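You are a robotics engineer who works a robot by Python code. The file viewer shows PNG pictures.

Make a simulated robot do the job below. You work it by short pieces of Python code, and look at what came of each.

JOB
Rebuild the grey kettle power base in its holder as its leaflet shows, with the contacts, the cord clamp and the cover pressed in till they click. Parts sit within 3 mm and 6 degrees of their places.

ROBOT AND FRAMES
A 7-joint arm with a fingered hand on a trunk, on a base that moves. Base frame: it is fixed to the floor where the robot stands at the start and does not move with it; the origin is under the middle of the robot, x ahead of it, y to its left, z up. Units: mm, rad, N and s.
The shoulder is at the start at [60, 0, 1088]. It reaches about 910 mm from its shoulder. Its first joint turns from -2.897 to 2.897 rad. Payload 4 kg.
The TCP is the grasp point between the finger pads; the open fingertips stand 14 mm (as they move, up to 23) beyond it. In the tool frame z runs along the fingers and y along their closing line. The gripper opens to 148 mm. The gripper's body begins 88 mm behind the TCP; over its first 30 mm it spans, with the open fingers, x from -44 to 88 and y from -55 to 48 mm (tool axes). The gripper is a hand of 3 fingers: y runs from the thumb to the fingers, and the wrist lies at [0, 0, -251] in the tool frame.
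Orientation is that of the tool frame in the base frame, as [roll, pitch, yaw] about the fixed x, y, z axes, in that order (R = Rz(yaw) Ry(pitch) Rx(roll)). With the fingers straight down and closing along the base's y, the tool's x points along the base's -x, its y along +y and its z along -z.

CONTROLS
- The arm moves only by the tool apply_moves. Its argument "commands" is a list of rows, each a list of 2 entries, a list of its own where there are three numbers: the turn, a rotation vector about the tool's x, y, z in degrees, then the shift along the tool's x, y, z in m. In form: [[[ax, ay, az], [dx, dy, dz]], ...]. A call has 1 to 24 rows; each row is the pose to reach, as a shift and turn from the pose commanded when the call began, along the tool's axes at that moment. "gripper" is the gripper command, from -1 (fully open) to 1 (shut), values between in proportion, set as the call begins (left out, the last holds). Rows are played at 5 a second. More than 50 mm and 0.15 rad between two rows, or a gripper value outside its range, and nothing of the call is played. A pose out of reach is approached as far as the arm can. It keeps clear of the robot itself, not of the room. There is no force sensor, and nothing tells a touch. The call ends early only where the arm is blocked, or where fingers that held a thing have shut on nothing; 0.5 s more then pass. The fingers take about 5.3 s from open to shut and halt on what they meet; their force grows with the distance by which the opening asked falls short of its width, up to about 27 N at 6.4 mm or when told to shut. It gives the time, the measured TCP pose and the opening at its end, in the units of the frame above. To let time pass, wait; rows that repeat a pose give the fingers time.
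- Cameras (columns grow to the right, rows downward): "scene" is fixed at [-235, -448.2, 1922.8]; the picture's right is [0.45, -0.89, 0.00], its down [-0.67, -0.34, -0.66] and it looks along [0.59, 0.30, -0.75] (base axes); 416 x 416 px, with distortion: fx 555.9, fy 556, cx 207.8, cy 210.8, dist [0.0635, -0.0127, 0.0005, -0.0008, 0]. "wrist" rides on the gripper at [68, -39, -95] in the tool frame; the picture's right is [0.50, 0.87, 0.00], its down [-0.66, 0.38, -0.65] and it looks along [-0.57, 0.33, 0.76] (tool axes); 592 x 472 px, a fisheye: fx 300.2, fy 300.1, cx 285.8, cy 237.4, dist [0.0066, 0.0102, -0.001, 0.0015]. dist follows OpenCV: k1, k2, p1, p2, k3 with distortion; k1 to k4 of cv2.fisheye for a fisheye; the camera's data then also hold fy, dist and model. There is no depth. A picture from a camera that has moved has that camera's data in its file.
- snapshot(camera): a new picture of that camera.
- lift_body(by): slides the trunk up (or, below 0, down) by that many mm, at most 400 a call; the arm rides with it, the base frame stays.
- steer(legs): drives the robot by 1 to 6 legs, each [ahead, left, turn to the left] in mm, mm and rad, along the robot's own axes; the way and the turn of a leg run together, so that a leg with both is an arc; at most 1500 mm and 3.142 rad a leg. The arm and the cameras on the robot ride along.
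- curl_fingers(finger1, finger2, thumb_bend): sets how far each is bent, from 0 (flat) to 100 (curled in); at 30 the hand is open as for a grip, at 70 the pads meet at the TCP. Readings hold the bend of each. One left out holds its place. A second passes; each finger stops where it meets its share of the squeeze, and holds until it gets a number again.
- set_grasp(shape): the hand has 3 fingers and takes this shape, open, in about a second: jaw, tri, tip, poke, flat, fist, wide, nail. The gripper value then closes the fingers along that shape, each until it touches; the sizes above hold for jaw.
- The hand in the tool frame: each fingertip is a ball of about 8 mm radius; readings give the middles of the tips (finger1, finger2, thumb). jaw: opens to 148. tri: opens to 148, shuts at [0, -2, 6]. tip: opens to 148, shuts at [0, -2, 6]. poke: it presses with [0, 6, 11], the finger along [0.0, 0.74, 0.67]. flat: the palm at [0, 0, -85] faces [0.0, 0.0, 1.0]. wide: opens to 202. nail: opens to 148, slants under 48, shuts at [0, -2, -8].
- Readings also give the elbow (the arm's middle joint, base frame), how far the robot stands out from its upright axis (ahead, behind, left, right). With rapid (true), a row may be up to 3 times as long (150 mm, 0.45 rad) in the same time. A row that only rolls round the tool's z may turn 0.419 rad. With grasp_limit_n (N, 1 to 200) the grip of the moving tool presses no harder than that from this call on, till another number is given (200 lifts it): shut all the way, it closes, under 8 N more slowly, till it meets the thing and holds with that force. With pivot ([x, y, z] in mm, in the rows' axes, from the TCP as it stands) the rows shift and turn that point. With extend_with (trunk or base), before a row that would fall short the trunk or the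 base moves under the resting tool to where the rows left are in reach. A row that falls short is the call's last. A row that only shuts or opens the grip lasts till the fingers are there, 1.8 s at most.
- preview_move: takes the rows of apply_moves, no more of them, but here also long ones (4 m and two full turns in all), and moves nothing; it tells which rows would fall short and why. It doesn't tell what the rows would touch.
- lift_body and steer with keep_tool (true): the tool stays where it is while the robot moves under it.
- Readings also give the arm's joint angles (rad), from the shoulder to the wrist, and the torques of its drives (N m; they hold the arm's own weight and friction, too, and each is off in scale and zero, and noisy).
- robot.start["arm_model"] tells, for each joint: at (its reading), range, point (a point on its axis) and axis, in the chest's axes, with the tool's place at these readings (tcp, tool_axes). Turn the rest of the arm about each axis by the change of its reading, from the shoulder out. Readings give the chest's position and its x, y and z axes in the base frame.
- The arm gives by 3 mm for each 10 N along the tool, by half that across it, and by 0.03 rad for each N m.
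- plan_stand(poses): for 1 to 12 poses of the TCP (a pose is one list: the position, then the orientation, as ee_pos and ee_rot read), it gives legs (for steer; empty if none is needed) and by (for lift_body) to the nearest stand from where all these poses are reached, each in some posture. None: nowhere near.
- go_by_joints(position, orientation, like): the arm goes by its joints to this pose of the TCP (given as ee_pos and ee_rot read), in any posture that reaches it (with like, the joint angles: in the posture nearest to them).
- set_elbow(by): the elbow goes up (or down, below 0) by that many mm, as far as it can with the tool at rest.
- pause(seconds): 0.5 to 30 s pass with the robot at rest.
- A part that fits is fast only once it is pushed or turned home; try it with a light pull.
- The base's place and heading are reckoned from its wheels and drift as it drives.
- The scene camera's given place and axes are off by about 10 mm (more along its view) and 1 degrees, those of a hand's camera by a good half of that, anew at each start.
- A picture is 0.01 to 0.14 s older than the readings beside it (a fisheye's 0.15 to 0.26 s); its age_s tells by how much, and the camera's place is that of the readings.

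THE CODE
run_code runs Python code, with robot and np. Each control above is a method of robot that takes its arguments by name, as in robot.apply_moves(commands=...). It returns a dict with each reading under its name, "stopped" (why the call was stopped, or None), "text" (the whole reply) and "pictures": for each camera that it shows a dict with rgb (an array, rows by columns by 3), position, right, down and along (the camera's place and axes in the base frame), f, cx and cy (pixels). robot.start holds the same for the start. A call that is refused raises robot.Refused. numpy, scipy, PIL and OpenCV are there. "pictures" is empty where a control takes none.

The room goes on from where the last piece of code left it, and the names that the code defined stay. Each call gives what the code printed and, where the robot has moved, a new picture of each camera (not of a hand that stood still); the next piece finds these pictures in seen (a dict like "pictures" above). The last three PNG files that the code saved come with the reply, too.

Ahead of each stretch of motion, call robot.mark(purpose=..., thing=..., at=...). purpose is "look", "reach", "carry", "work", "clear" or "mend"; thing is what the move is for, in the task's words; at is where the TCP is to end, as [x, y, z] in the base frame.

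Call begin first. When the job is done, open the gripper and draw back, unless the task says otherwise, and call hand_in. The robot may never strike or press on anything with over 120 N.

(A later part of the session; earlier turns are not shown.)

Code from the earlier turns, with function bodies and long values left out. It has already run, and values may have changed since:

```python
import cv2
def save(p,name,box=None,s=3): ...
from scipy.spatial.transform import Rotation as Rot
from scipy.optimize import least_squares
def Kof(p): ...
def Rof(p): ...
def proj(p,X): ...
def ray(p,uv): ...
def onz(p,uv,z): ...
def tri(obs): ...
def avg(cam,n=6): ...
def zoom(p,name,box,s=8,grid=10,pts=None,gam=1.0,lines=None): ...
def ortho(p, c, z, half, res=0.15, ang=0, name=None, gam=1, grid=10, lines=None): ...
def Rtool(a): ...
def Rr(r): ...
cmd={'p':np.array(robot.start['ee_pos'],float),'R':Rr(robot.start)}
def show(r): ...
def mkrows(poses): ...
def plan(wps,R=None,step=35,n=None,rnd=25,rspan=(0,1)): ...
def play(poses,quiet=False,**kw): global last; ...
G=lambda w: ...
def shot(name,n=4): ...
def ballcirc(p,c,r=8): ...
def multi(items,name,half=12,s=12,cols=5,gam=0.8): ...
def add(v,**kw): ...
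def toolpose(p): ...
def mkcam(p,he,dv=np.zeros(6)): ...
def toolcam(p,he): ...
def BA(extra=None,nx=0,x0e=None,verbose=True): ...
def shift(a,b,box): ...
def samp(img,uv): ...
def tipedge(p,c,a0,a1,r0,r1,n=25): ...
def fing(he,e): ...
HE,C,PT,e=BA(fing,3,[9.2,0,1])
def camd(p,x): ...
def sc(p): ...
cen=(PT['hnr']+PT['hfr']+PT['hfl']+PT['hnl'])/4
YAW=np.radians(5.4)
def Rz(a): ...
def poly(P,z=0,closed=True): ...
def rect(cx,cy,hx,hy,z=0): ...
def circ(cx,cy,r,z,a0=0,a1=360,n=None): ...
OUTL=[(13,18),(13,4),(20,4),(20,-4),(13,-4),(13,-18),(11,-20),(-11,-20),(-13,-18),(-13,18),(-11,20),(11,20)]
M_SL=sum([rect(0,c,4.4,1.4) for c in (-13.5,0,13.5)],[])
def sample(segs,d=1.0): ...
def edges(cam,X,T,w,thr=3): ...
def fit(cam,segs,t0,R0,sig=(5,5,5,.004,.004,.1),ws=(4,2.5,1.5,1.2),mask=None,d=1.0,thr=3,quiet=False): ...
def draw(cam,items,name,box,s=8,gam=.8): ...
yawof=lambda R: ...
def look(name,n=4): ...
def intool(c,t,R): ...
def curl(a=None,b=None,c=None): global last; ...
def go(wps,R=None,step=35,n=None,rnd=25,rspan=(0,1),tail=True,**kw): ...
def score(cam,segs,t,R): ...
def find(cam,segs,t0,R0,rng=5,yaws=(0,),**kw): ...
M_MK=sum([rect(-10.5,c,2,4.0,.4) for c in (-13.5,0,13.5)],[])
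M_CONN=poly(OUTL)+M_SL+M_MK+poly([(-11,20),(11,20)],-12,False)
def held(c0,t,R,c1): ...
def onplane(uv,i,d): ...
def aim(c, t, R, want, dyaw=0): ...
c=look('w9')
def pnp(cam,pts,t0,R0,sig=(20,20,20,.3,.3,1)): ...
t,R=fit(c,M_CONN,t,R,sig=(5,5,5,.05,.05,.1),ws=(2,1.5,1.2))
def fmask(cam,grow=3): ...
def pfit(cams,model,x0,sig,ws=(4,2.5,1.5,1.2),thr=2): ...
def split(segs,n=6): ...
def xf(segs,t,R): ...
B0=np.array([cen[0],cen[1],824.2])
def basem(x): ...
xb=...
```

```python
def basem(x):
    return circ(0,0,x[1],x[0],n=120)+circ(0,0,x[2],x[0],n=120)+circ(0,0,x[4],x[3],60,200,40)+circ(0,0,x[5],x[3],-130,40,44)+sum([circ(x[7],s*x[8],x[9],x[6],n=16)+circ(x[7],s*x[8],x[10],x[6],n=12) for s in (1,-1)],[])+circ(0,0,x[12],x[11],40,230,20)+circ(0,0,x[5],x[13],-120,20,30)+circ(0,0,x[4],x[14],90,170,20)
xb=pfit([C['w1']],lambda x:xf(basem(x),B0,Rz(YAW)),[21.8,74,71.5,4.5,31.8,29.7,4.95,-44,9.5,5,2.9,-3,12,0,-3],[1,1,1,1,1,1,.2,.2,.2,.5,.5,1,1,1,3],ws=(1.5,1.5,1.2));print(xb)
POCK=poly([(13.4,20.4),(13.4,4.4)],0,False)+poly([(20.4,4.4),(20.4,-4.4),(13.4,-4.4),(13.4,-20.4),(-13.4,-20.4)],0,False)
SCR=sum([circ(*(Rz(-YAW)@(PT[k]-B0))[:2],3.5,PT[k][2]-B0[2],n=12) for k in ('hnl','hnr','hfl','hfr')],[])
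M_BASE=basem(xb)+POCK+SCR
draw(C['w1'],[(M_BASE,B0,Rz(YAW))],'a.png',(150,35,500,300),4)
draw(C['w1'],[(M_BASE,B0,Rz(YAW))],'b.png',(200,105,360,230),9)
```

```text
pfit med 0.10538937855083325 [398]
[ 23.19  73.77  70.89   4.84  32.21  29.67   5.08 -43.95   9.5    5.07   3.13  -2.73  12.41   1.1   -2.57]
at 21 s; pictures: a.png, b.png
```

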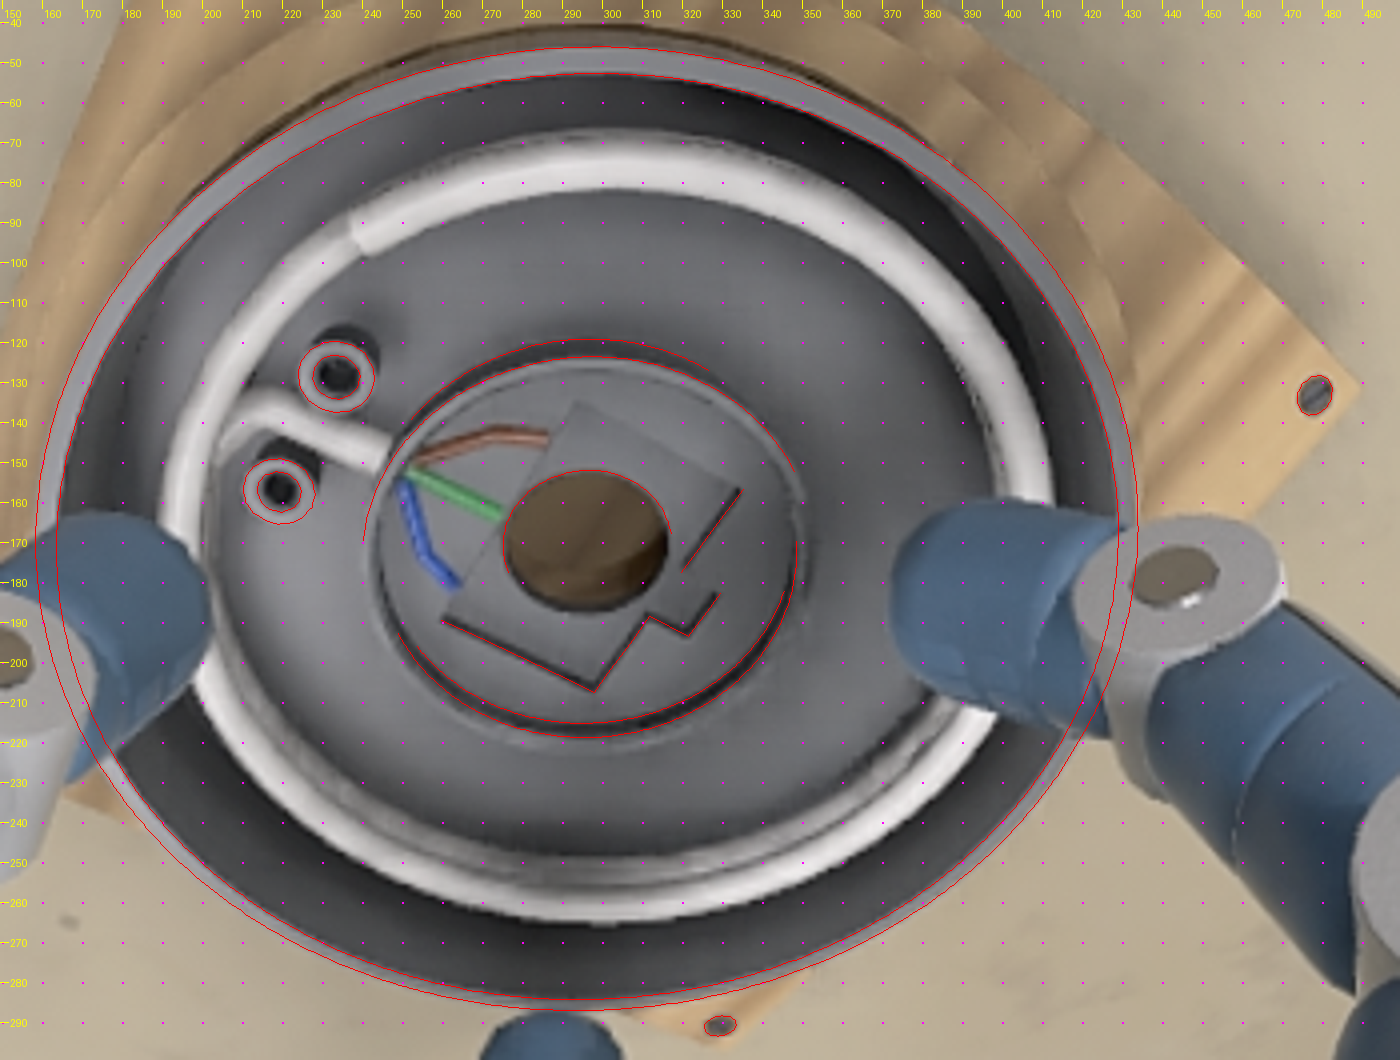

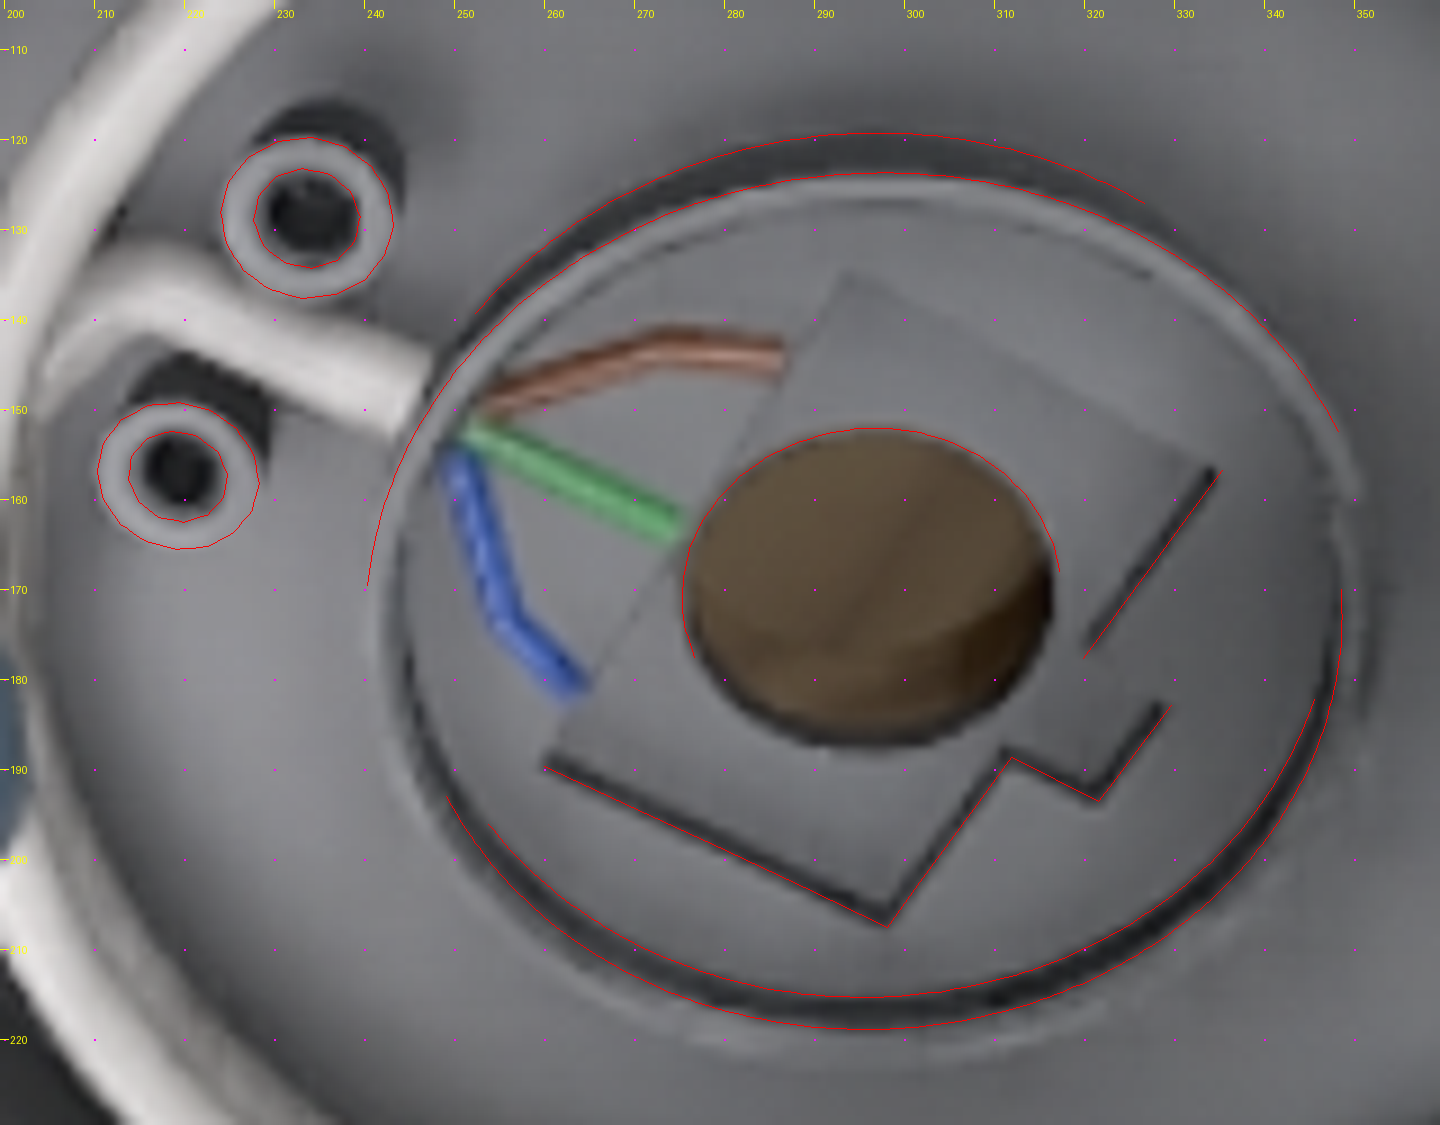

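```python
def place_cmd(c,t,R,tt,Rt):
    dR=Rt@R.T;return c['cp']+(np.array(tt)+dR@(c['T']-t)-c['T']),dR@c['cR']
def hull(cam,pts,grow=3):
    m=np.zeros((472,592),np.uint8);cv2.fillConvexPoly(m,cv2.convexHull(proj(cam,pts).round().astype(np.int32)),1)
    return cv2.dilate(m,np.ones((2*grow+1,2*grow+1),np.uint8))>0
def rel(tb,Rb,t,R): return Rb.T@(t-tb),np.degrees(Rot.from_matrix(Rb.T@R).as_rotvec())
CONN_PTS=np.array([(*q,z) for q in OUTL for z in (0,-12)],float)
tgt,Rn=place_cmd(c,t,R,B0+[0,0,36],Rz(YAW));print(tgt)
robot.mark(purpose='carry',thing='black connector block',at=(tgt-[0,0,25]).tolist())
c0=c;p0=cmd['p'].copy()
r=go([[p0[0],p0[1],905],[tgt[0],tgt[1],910],tgt],Rn,rnd=32,step=28,rspan=(.08,.85))
c=look('w10');t,R=find(c,M_CONN,*held(c0,t,R,c),yaws=(-3,0,3,6,9),rng=3,sig=(5,5,5,.05,.05,.1));print(t,yawof(R),intool(c,t,R),c['T']-c['cp'])
tb,Rb=find(c,M_BASE,B0,Rz(YAW),rng=3,mask=fmask(c)|hull(c,t+CONN_PTS@R.T),sig=(5,5,5,.01,.01,.01));print(tb,yawof(Rb),rel(tb,Rb,t,R))
draw(c,[(M_CONN,t,R),(M_BASE,tb,Rb)],'a.png',(120,50,470,330),4)
```

```text
[ 425.79 -230.47  866.95]
t 24.5 stopped None pos [426.1, -230.4, 865.8] cmd [ 425.79 -230.47  866.95] yaw -14.05 z [  40.    3. -999.] grip 34.0 bend [61.0, 64.0, 61.0] 
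 tips [[21.3, 12.3, 5.3], [-18.5, 8.3, 4.1], [0.2, -23.1, 4.5]] tq [-0.57, -14.27, -3.0, -4.07, 0.06, -0.12, 0.0] q [0.045, 0.649, -0.661, 1.974, 0.653, 0.703, -0.869]
  fit n 213 / 234 med px 0.30 d [ 0.05 -0.19 -0.22] [-2.03 -1.43  0.59]
[ 424.04 -226.24  860.8 ] 3.121512671837807 (array([ 3.02, -2.97,  4.85]), array([-2.04,  0.77, 17.17])) [ 0.2   0.57 -1.23]
  fit n 521 / 803 med px 0.11 d [0.04 0.28 0.52] [ 0.15 -0.13  0.08]
[ 424.42 -227.92  824.72] 5.4812590097728995 (array([-0.14,  1.81, 36.07]), array([-2.01, -1.09, -2.38]))
at 25 s; pictures: scene, wrist, a.png
```

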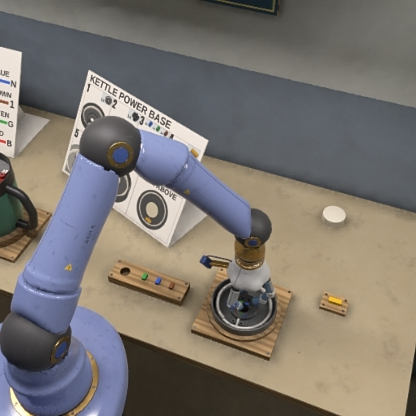

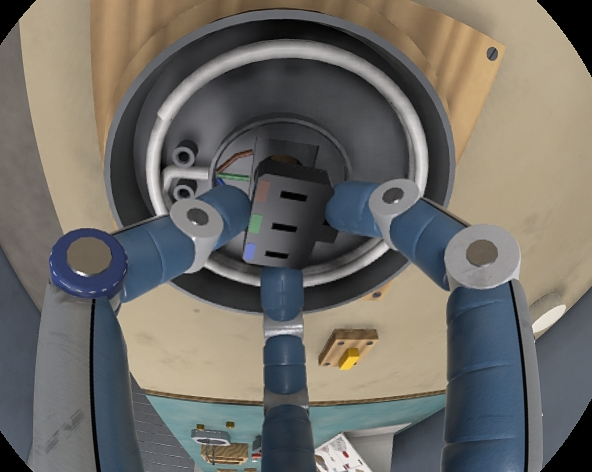

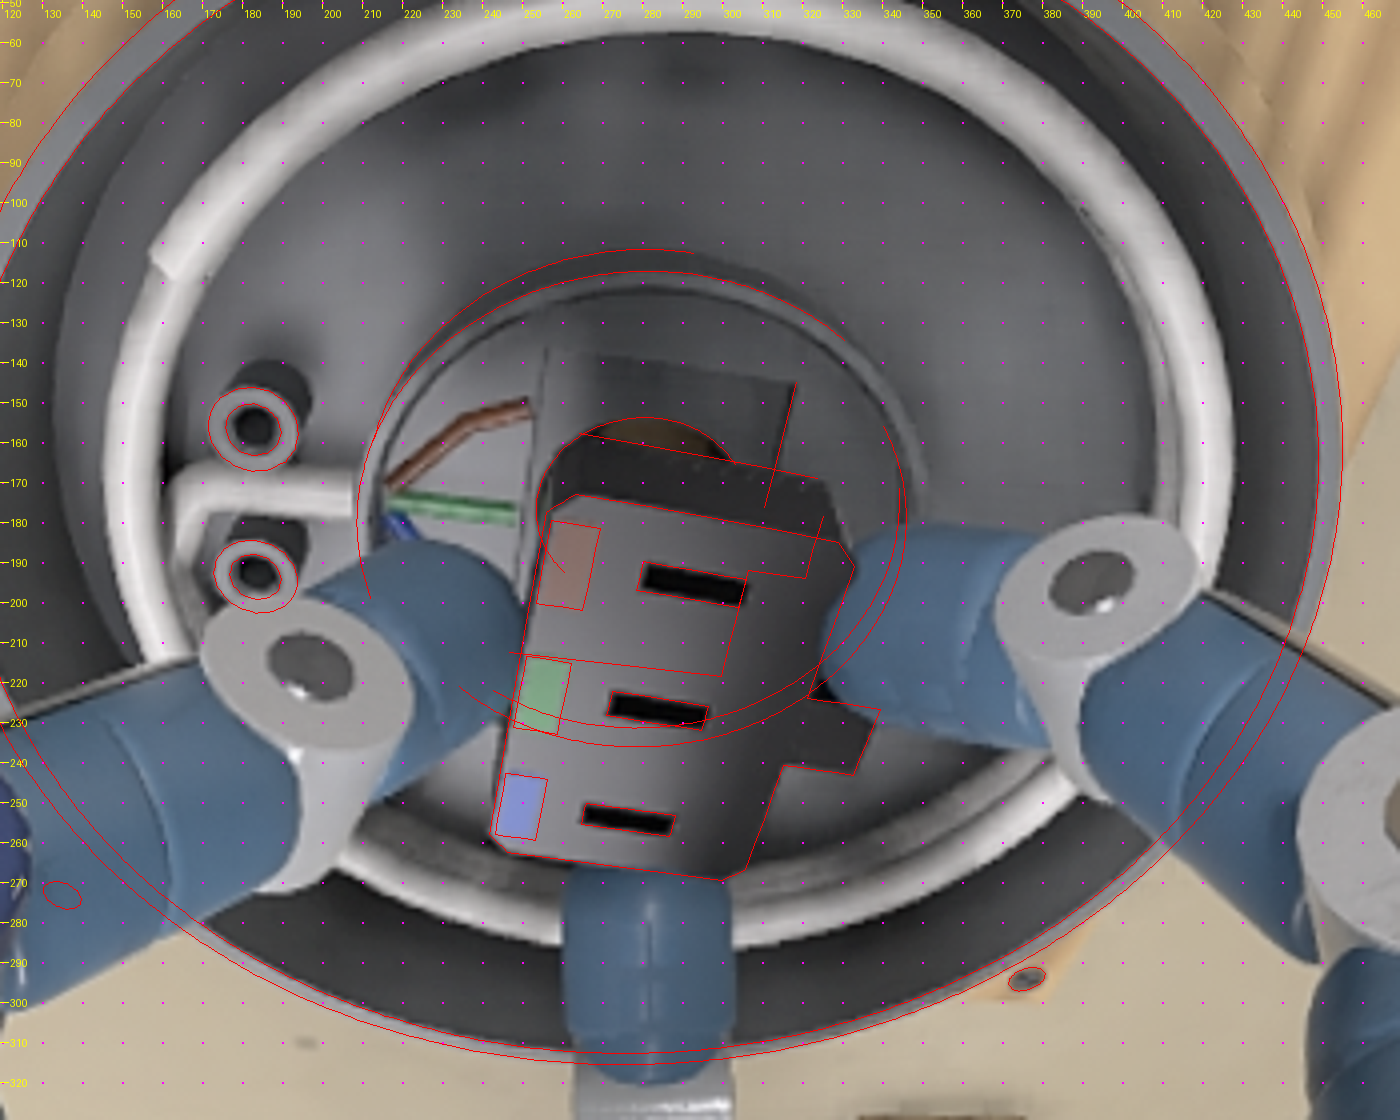

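```python
BI=Rot.from_rotvec(np.radians([-.65,.2,0])).as_matrix()
def meas_conn(name):
    global c,t,R,tb,Rb
    c0=c;c=look(name);t,R=find(c,M_CONN,*held(c0,t,R,c),yaws=(-3,0,3),rng=2.5,sig=(5,5,5,.05,.05,.1))
    tb,Rb=find(c,M_BASE,tb,Rz(YAW),rng=2,mask=fmask(c)|hull(c,t+CONN_PTS@R.T),sig=(5,5,5,.01,.01,.01))
    print('in tool',intool(c,t,R),'T-cmd',c['T']-c['cp']);print('base',tb,'REL',rel(tb,Rb,t,R))
    draw(c,[(M_CONN,t,R),(M_BASE,tb,Rb)],'a.png',(160,100,400,320),5)
tgt,Rn=place_cmd(c,t,R,tb+Rb@[0,0,25],Rb@BI)
r=go([tgt+[0,0,7],tgt],Rn,rnd=3,step=5,rspan=(0,.6))
meas_conn('w11')
```

```text
t 25.5 stopped None pos [428.6, -230.7, 853.9] cmd [ 426.39 -232.24  855.74] yaw -11.58 z [   19.    19. -1000.] grip 34.0 bend [61.0, 64.0, 61.0] 
 tips [[21.3, 12.3, 5.3], [-18.5, 8.3, 4.1], [0.2, -23.1, 4.5]] tq [-0.1, -14.77, -2.89, -4.01, 0.06, -0.09, 0.02] q [0.077, 0.686, -0.634, 1.943, 0.651, 0.721, -0.909]
  fit n 211 / 234 med px 0.27 d [-0.19  0.56  0.81] [ 0.68  0.33 -0.39]
  fit n 350 / 803 med px 0.28 d [ 0.4  -0.05 -0.17] [ 0.78  1.1  -0.05]
in tool (array([ 3.53, -3.31,  4.05]), array([-1.42,  1.19, 16.76])) T-cmd [ 1.86  1.53 -1.6 ]
base [ 424.82 -226.94  824.55] REL (array([ 0.53,  0.69, 25.58]), array([-0.97, -0.95, -0.2 ]))
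at 26 s; pictures: scene, wrist, a.png
```

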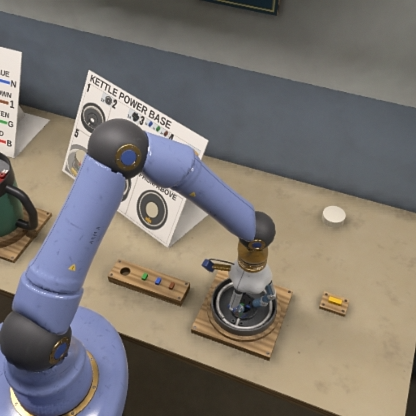

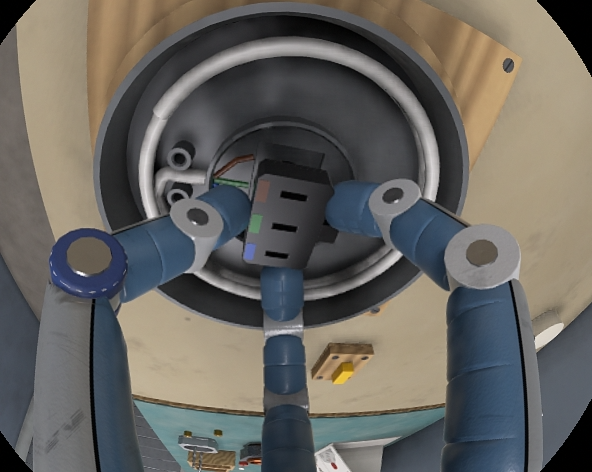

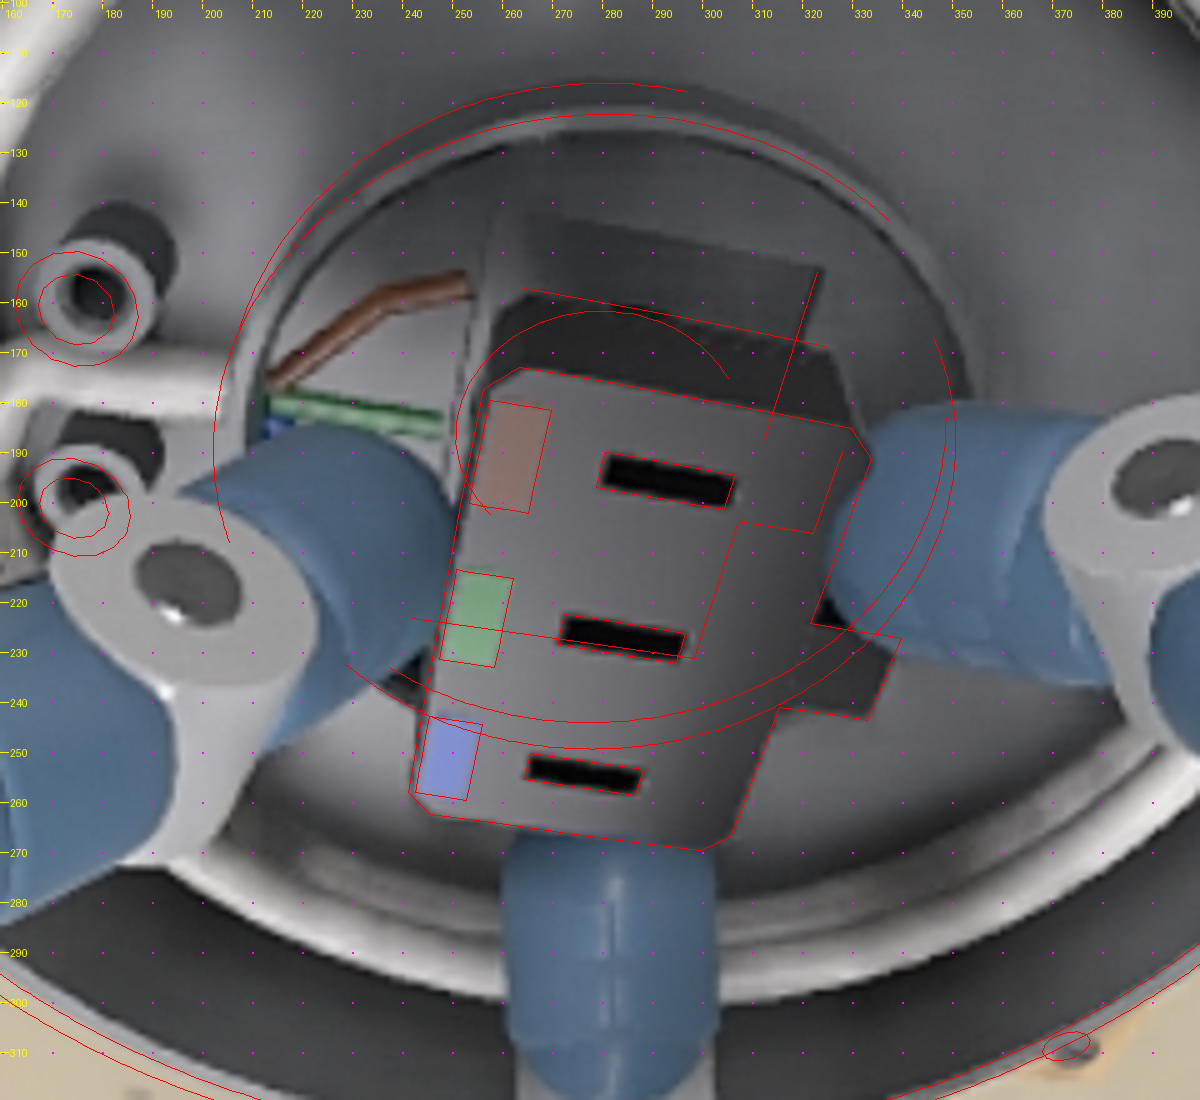

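```python
from scipy.optimize import minimize
def find(cam,segs,t0,R0,rng=3,yaws=(0,),zr=3,mask=None,**kw):
    Pn,Tn=sample(segs,1.0);t0=np.array(t0,float)
    im=cv2.GaussianBlur(cam['rgb'].astype(np.float32),(0,0),.8)
    g=np.arange(-rng,rng+.01,.5);D=np.array([(a,b,z) for a in g for b in g for z in np.arange(-zr,zr+.01,.6)])
    best=None
    for y in yaws:
        R=Rz(np.radians(y))@R0;X=t0+Pn@R.T;uv=proj(cam,X);d=proj(cam,X+.1*Tn@R.T)-uv;d/=np.linalg.norm(d,axis=1)[:,None];n=np.c_[-d[:,1],d[:,0]]
        ok=(uv[:,0]>3)&(uv[:,0]<588)&(uv[:,1]>3)&(uv[:,1]<468)
        if mask is not None: ok&=~mask[np.clip(uv[:,1].round().astype(int),0,471),np.clip(uv[:,0].round().astype(int),0,591)]
        U=proj(cam,(X[ok][None]+D[:,None]).reshape(-1,3)).reshape(len(D),-1,2)
        G_=lambda q:cv2.remap(im,q[...,0].astype(np.float32),q[...,1].astype(np.float32),cv2.INTER_LINEAR)
        s=np.sqrt(np.linalg.norm(G_(U+n[ok])-G_(U-n[ok]),axis=2)).mean(1);j=np.argmax(s)
        if best is None or s[j]>best[0]: best=(s[j],t0+D[j],R)
    kw.setdefault('ws',(2,1.5,1.5,1.2,1.2,1.2))
    return fit(cam,segs,best[1],best[2],mask=mask,**kw)
for v in ('w10','w11'):
    c=C[v];t_,R_=held(C['w11'],t,R,c)
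    t_,R_=find(c,M_CONN,t_,R_,sig=(5,5,5,.05,.05,.1),mask=fmask(c,1))
    tb,Rb=find(c,M_BASE,B0,Rz(YAW),mask=fmask(c)|hull(c,t_+CONN_PTS@R_.T),sig=(5,5,5,.01,.01,.01))
    print('in tool',intool(c,t_,R_),'T-cmd',c['T']-c['cp']);print('base',tb,'REL',rel(tb,Rb,t_,R_))
t,R=t_,R_
draw(c,[(M_CONN,t,R),(M_BASE,tb,Rb)],'a.png',(160,100,400,320),6)
```

```text
fit n 188 / 234 med px 0.29 d [-0.24 -0.1  -0.24] [-0.79 -0.37  0.39]
  fit n 521 / 803 med px 0.10 d [-0.   -0.22 -0.08] [ 0.15 -0.13  0.07]
in tool (array([ 2.98, -2.93,  4.91]), array([-2.15,  0.71, 17.16])) T-cmd [ 0.2   0.57 -1.23]
base [ 424.42 -227.92  824.72] REL (array([-0.12,  1.76, 36.02]), array([-2.13, -1.13, -2.38]))
  fit n 182 / 234 med px 0.21 d [-0.52  0.79  0.95] [ 0.35  0.24 -0.08]
  fit n 520 / 803 med px 0.10 d [-0.14 -0.14 -0.19] [ 0.09 -0.01  0.11]
in tool (array([ 3.76, -3.43,  3.71]), array([-1.11,  1.48, 16.68])) T-cmd [ 1.86  1.53 -1.6 ]
base [ 425.78 -226.86  822.81] REL (array([ 0.  ,  0.65, 27.66]), array([ 0.06,  0.4 , -0.43]))
at 26 s; pictures: a.png
```

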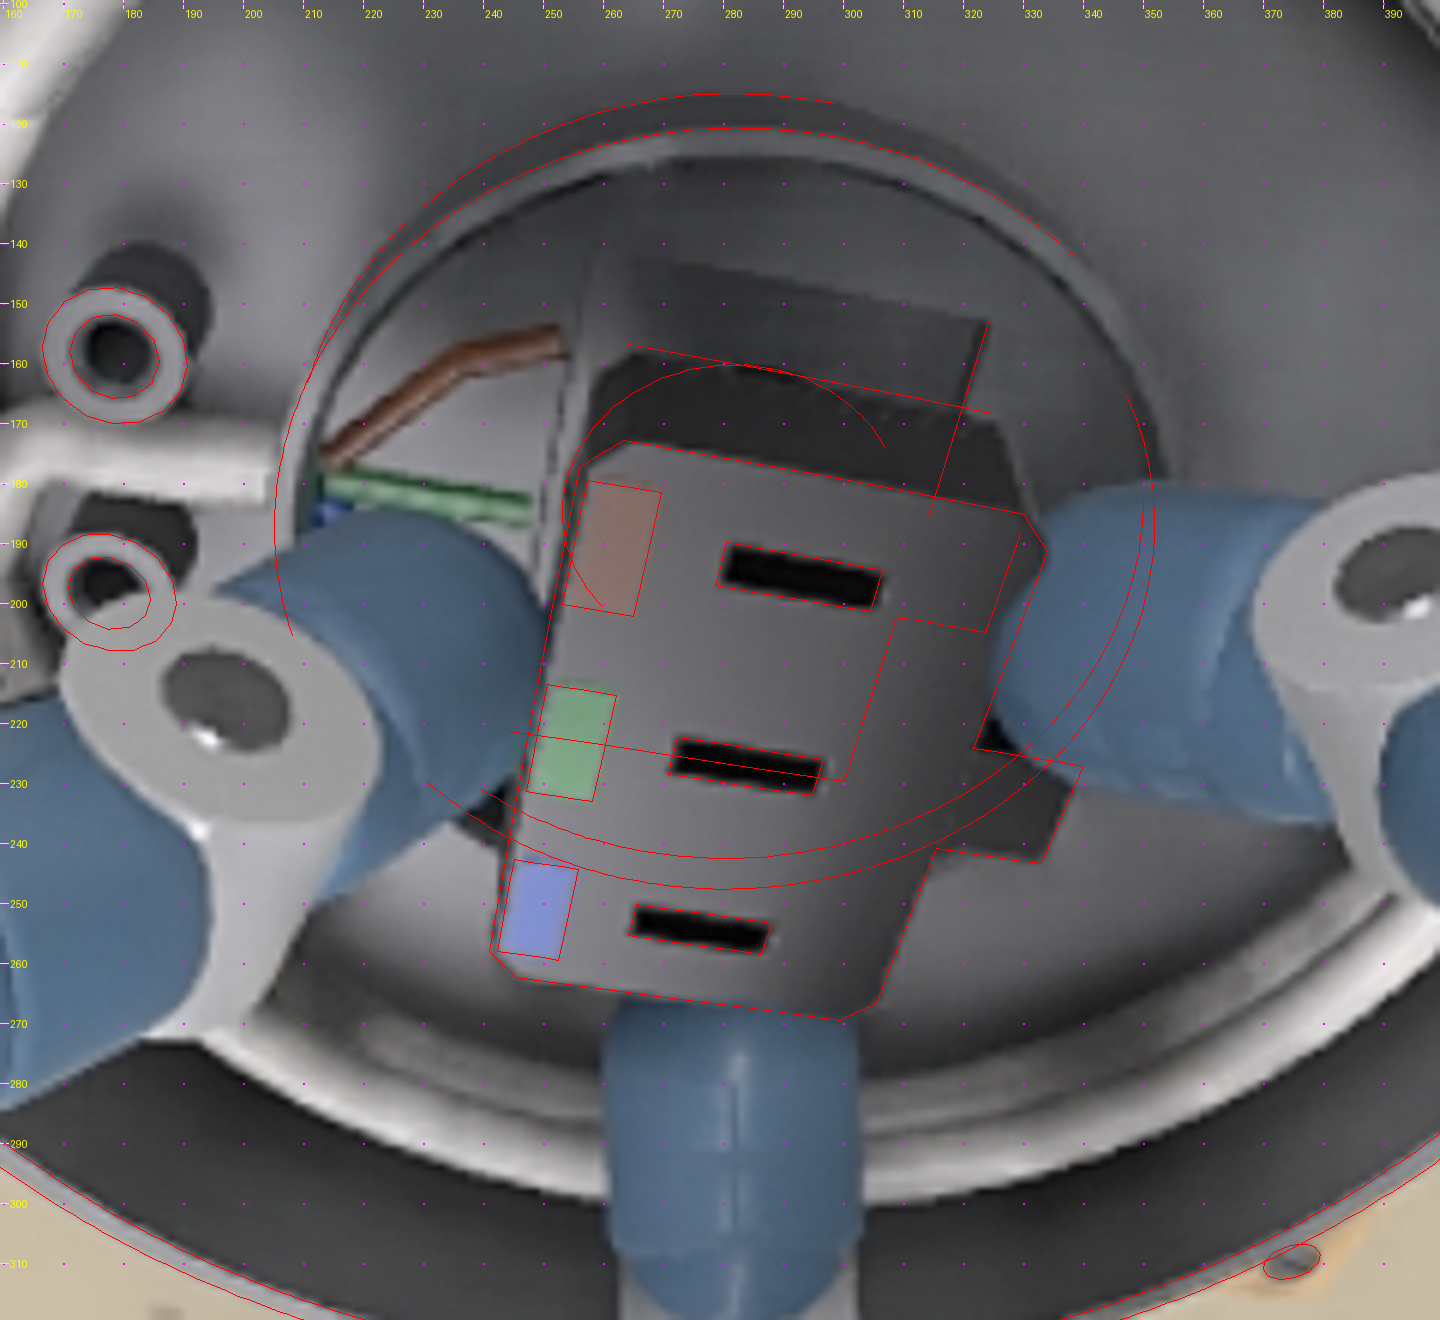

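```python
def go(wps,R=None,step=35,n=None,rnd=25,rspan=(0,1),tail=True,**kw):
    ps=plan(wps,R,step,n,rnd,rspan)
    if len(ps)>22 and tail: ps=plan(wps,R,step,22,rnd,rspan)
    if tail:
        (p0,R0)=ps[-2] if len(ps)>1 else (cmd['p'],cmd['R']);(p1,R1)=ps[-1];d=np.linalg.norm(p1-p0)
        for k in (min(.4/max(d,1e-6),.08),min(.06/max(d,1e-6),.015)):
            ps.insert(-1,(p1+(p0-p1)*k,R1@Rot.from_rotvec(k*Rot.from_matrix(R1.T@R0).as_rotvec()).as_matrix()))
    return play(ps,**kw)
r=go([cmd['p']+[0,-.2,-8.5]],step=3)
meas_conn('w12')
```

```text
t 26.9 stopped None pos [427.9, -231.7, 845.6] cmd [ 426.39 -232.44  847.24] yaw -11.75 z [   19.    19. -1000.] grip 33.9 bend [61.0, 64.0, 61.0] 
 tips [[21.7, 11.7, 5.5], [-18.5, 8.3, 4.1], [0.2, -23.1, 4.5]] tq [-0.47, -14.73, -2.91, -4.09, 0.01, -0.01, 0.06] q [0.091, 0.702, -0.616, 1.943, 0.667, 0.703, -0.92]
  fit n 211 / 234 med px 0.29 d [-0.25 -0.36 -0.6 ] [-1.33 -0.82  0.49]
  fit n 495 / 803 med px 0.10 d [-0.25 -0.13 -0.2 ] [0.04 0.01 0.11]
in tool (array([ 2.93, -3.  ,  4.89]), array([-2.3 ,  0.47, 17.19])) T-cmd [ 1.17  0.45 -1.84]
base [ 425.04 -228.02  823.8 ] REL (array([ 0.23, -0.41, 16.73]), array([-1.27, -0.43, -0.02]))
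at 27 s; pictures: scene, wrist, a.png
```

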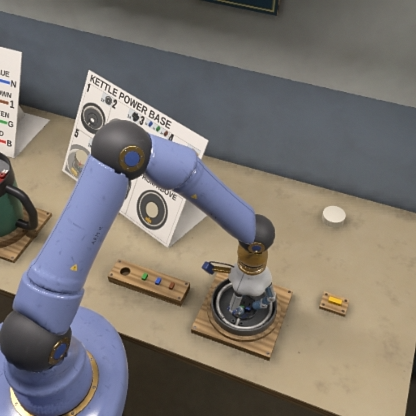

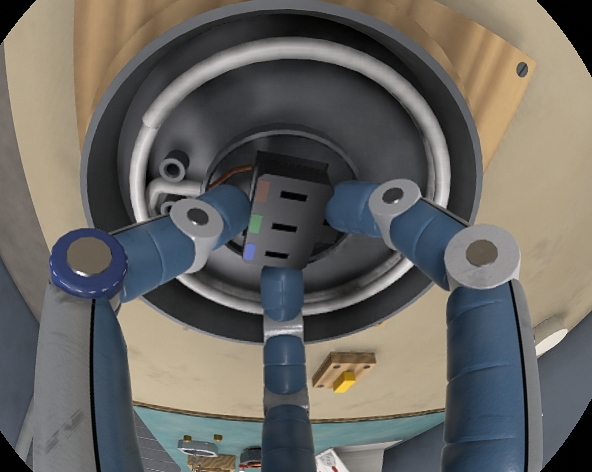

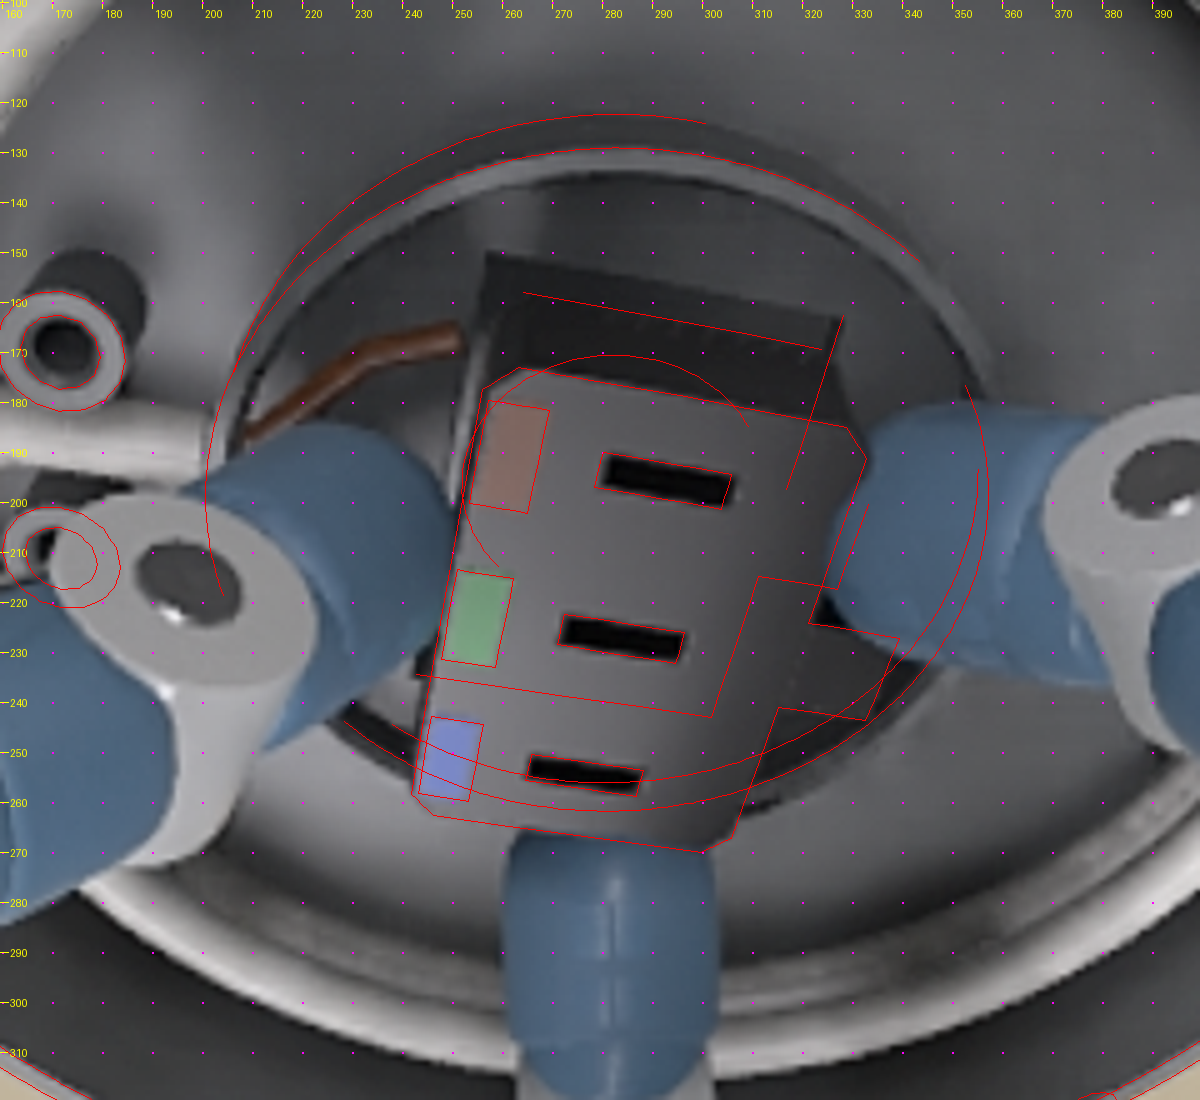

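```python
r=go([cmd['p']+[0,.2,-3.5]],step=2.5)
meas_conn('w13')
```

```text
t 27.8 stopped None pos [427.0, -232.2, 842.0] cmd [ 426.39 -232.24  843.74] yaw -11.75 z [   19.    19. -1000.] grip 33.6 bend [61.0, 63.0, 61.0] 
 tips [[21.7, 11.2, 6.2], [-20.4, 9.4, 4.0], [0.2, -23.1, 4.5]] tq [-0.44, -15.06, -2.97, -4.12, -0.03, -0.02, 0.03] q [0.096, 0.707, -0.611, 1.944, 0.672, 0.696, -0.925]
  fit n 185 / 234 med px 0.21 d [0.09 0.44 0.91] [0.34 1.11 0.05]
  fit n 488 / 803 med px 0.10 d [ 0.11  0.06 -0.15] [0.1  0.06 0.04]
in tool (array([ 2.9 , -2.96,  5.19]), array([-2.14,  1.63, 17.22])) T-cmd [ 0.45  0.56 -1.07]
base [ 424.64 -227.45  824.25] REL (array([-0.09, -0.66, 13.26]), array([-0.94,  0.66,  0.05]))
at 28 s; pictures: scene, wrist, a.png
```

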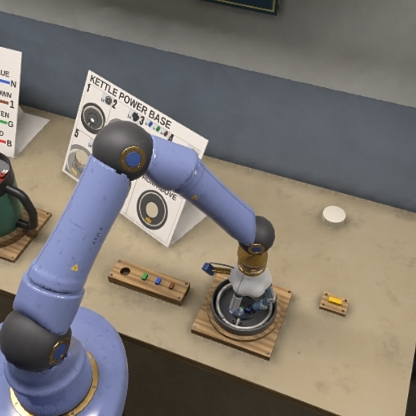

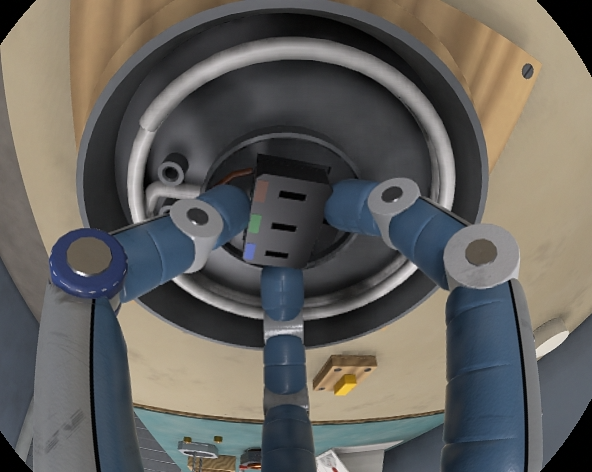

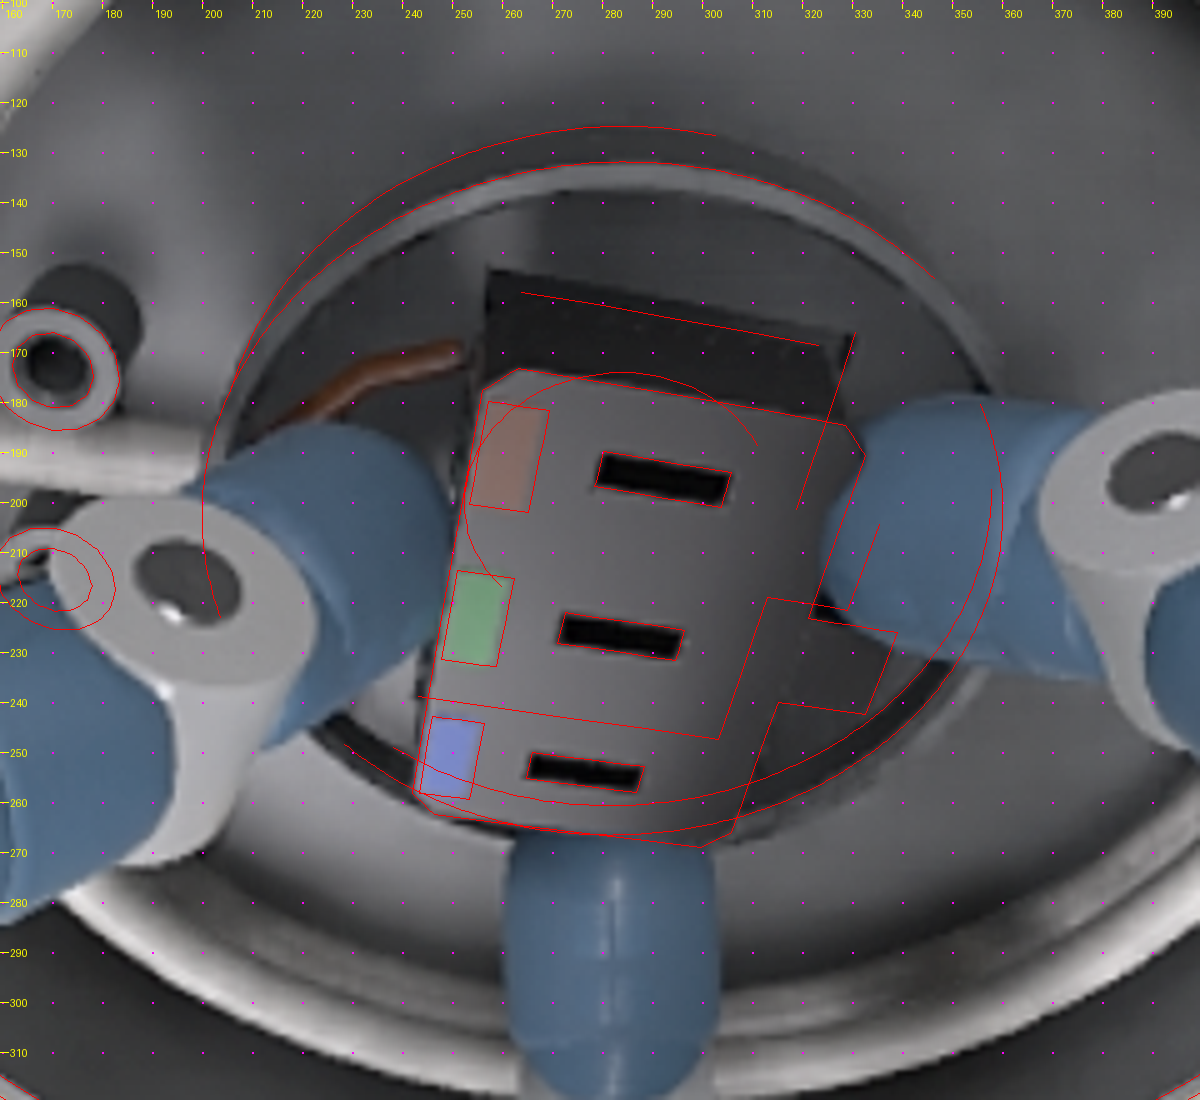

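```python
r=go([cmd['p']+[0,.4,-2.5]],step=2.5)
meas_conn('w14')
```

```text
t 29.1 stopped None pos [427.4, -231.9, 843.4] cmd [ 426.39 -231.84  841.24] yaw -11.75 z [   21.    18. -1000.] grip 34.0 bend [62.0, 64.0, 61.0] 
 tips [[20.9, 10.1, 4.9], [-18.9, 7.2, 4.2], [0.2, -23.1, 4.5]] tq [-0.32, -14.03, -2.74, -3.63, -0.02, -0.01, 0.03] q [0.098, 0.71, -0.607, 1.944, 0.674, 0.691, -0.927]
  fit n 191 / 234 med px 0.20 d [-0.65  1.53  2.18] [ 1.72 -0.76 -0.57]
  fit n 490 / 803 med px 0.10 d [ 0.28  0.2  -0.03] [ 0.13 -0.01  0.03]
in tool (array([ 4.26, -3.99,  3.04]), array([-0.32,  1.12, 16.64])) T-cmd [ 0.84 -0.07  1.01]
base [ 424.91 -227.73  825.42] REL (array([-0.57,  0.94, 13.82]), array([ 0.68, -0.11, -0.52]))
at 29 s; pictures: scene, wrist, a.png
```

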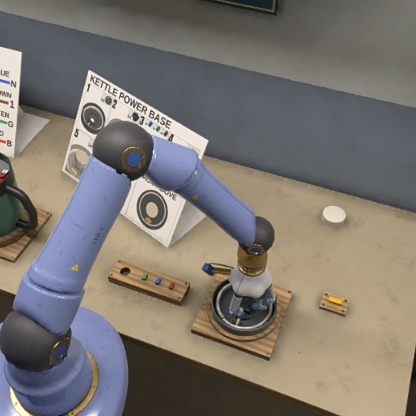

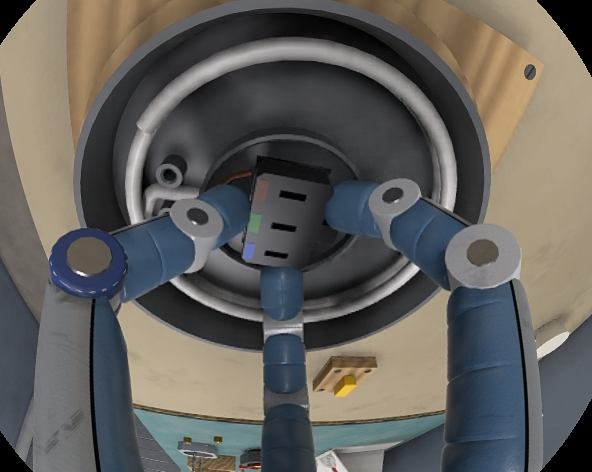

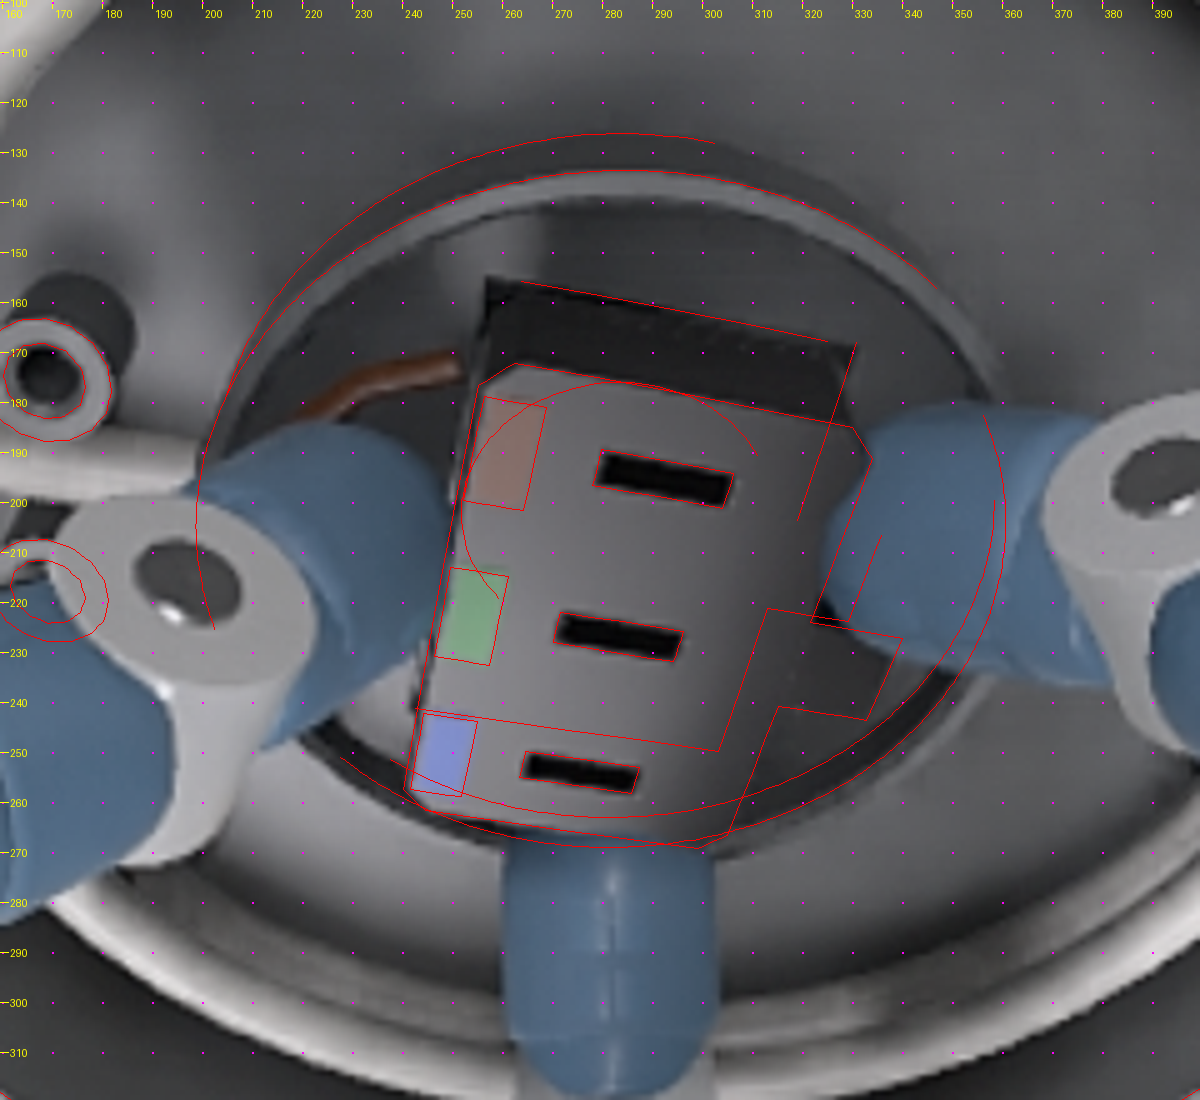

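```python
p0=cmd['p'].copy()
robot.mark(purpose='clear',thing='black connector block',at=(p0+[0,0,22]).tolist())
go([p0+[0,0,.8]],n=1,tail=False,gripper=G(41))
go([p0+[0,0,22]],step=10)
c=look('w15')
M_CT=poly(OUTL)+M_SL+M_MK
tb,Rb=find(c,M_BASE,tb,Rz(YAW),rng=2,mask=fmask(c)|hull(c,tb+[0,0,9.5]+CONN_PTS@Rb.T),sig=(5,5,5,.01,.01,.01))
t,R=find(c,M_CT,tb+[0,0,10],Rb,yaws=(-3,0,3),rng=1.5,sig=(5,5,5,.02,.02,.1),mask=fmask(c,1));print('base',tb,'REL',rel(tb,Rb,t,R))
draw(c,[(M_CT,t,R),(M_BASE,tb,Rb)],'a.png',(160,100,400,320),6)
zoom(c,'b.png',(200,120,370,270),8,gam=.7,grid=0)
```

```text
t 30.4 stopped None pos [426.7, -231.6, 841.6] cmd [ 426.39 -231.84  842.04] yaw -11.75 z [   21.    18. -1000.] grip 38.6 bend [60.0, 63.0, 59.0] 
 tips [[24.1, 12.9, 4.8], [-21.5, 8.5, 3.7], [-0.4, -25.1, 5.4]] tq [-0.04, -14.36, -3.24, -3.98, -0.04, -0.35, 0.05] q [0.096, 0.71, -0.607, 1.946, 0.674, 0.691, -0.927]
t 31.5 stopped None pos [427.0, -231.5, 862.0] cmd [ 426.39 -231.84  863.24] yaw -11.75 z [   19.    19. -1000.] grip 42.2 bend [59.0, 59.0, 58.0] 
 tips [[23.4, 13.6, 6.6], [-23.8, 13.9, 5.8], [-0.2, -28.4, 5.4]] tq [-0.23, -13.86, -2.81, -4.57, 0.02, 0.01, 0.06] q [0.073, 0.668, -0.639, 1.943, 0.634, 0.733, -0.895]
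  fit n 532 / 803 med px 0.10 d [0.07 0.18 0.11] [0.09 0.11 0.25]
  fit n 200 / 214 med px 0.21 d [-0.54  0.79  1.28] [0.34 0.1  0.2 ]
base [ 424.96 -228.05  824.33] REL (array([-0.16, -0.24,  8.88]), array([0.34, 0.1 , 0.2 ]))
at 32 s; pictures: scene, wrist, a.png, b.png
```

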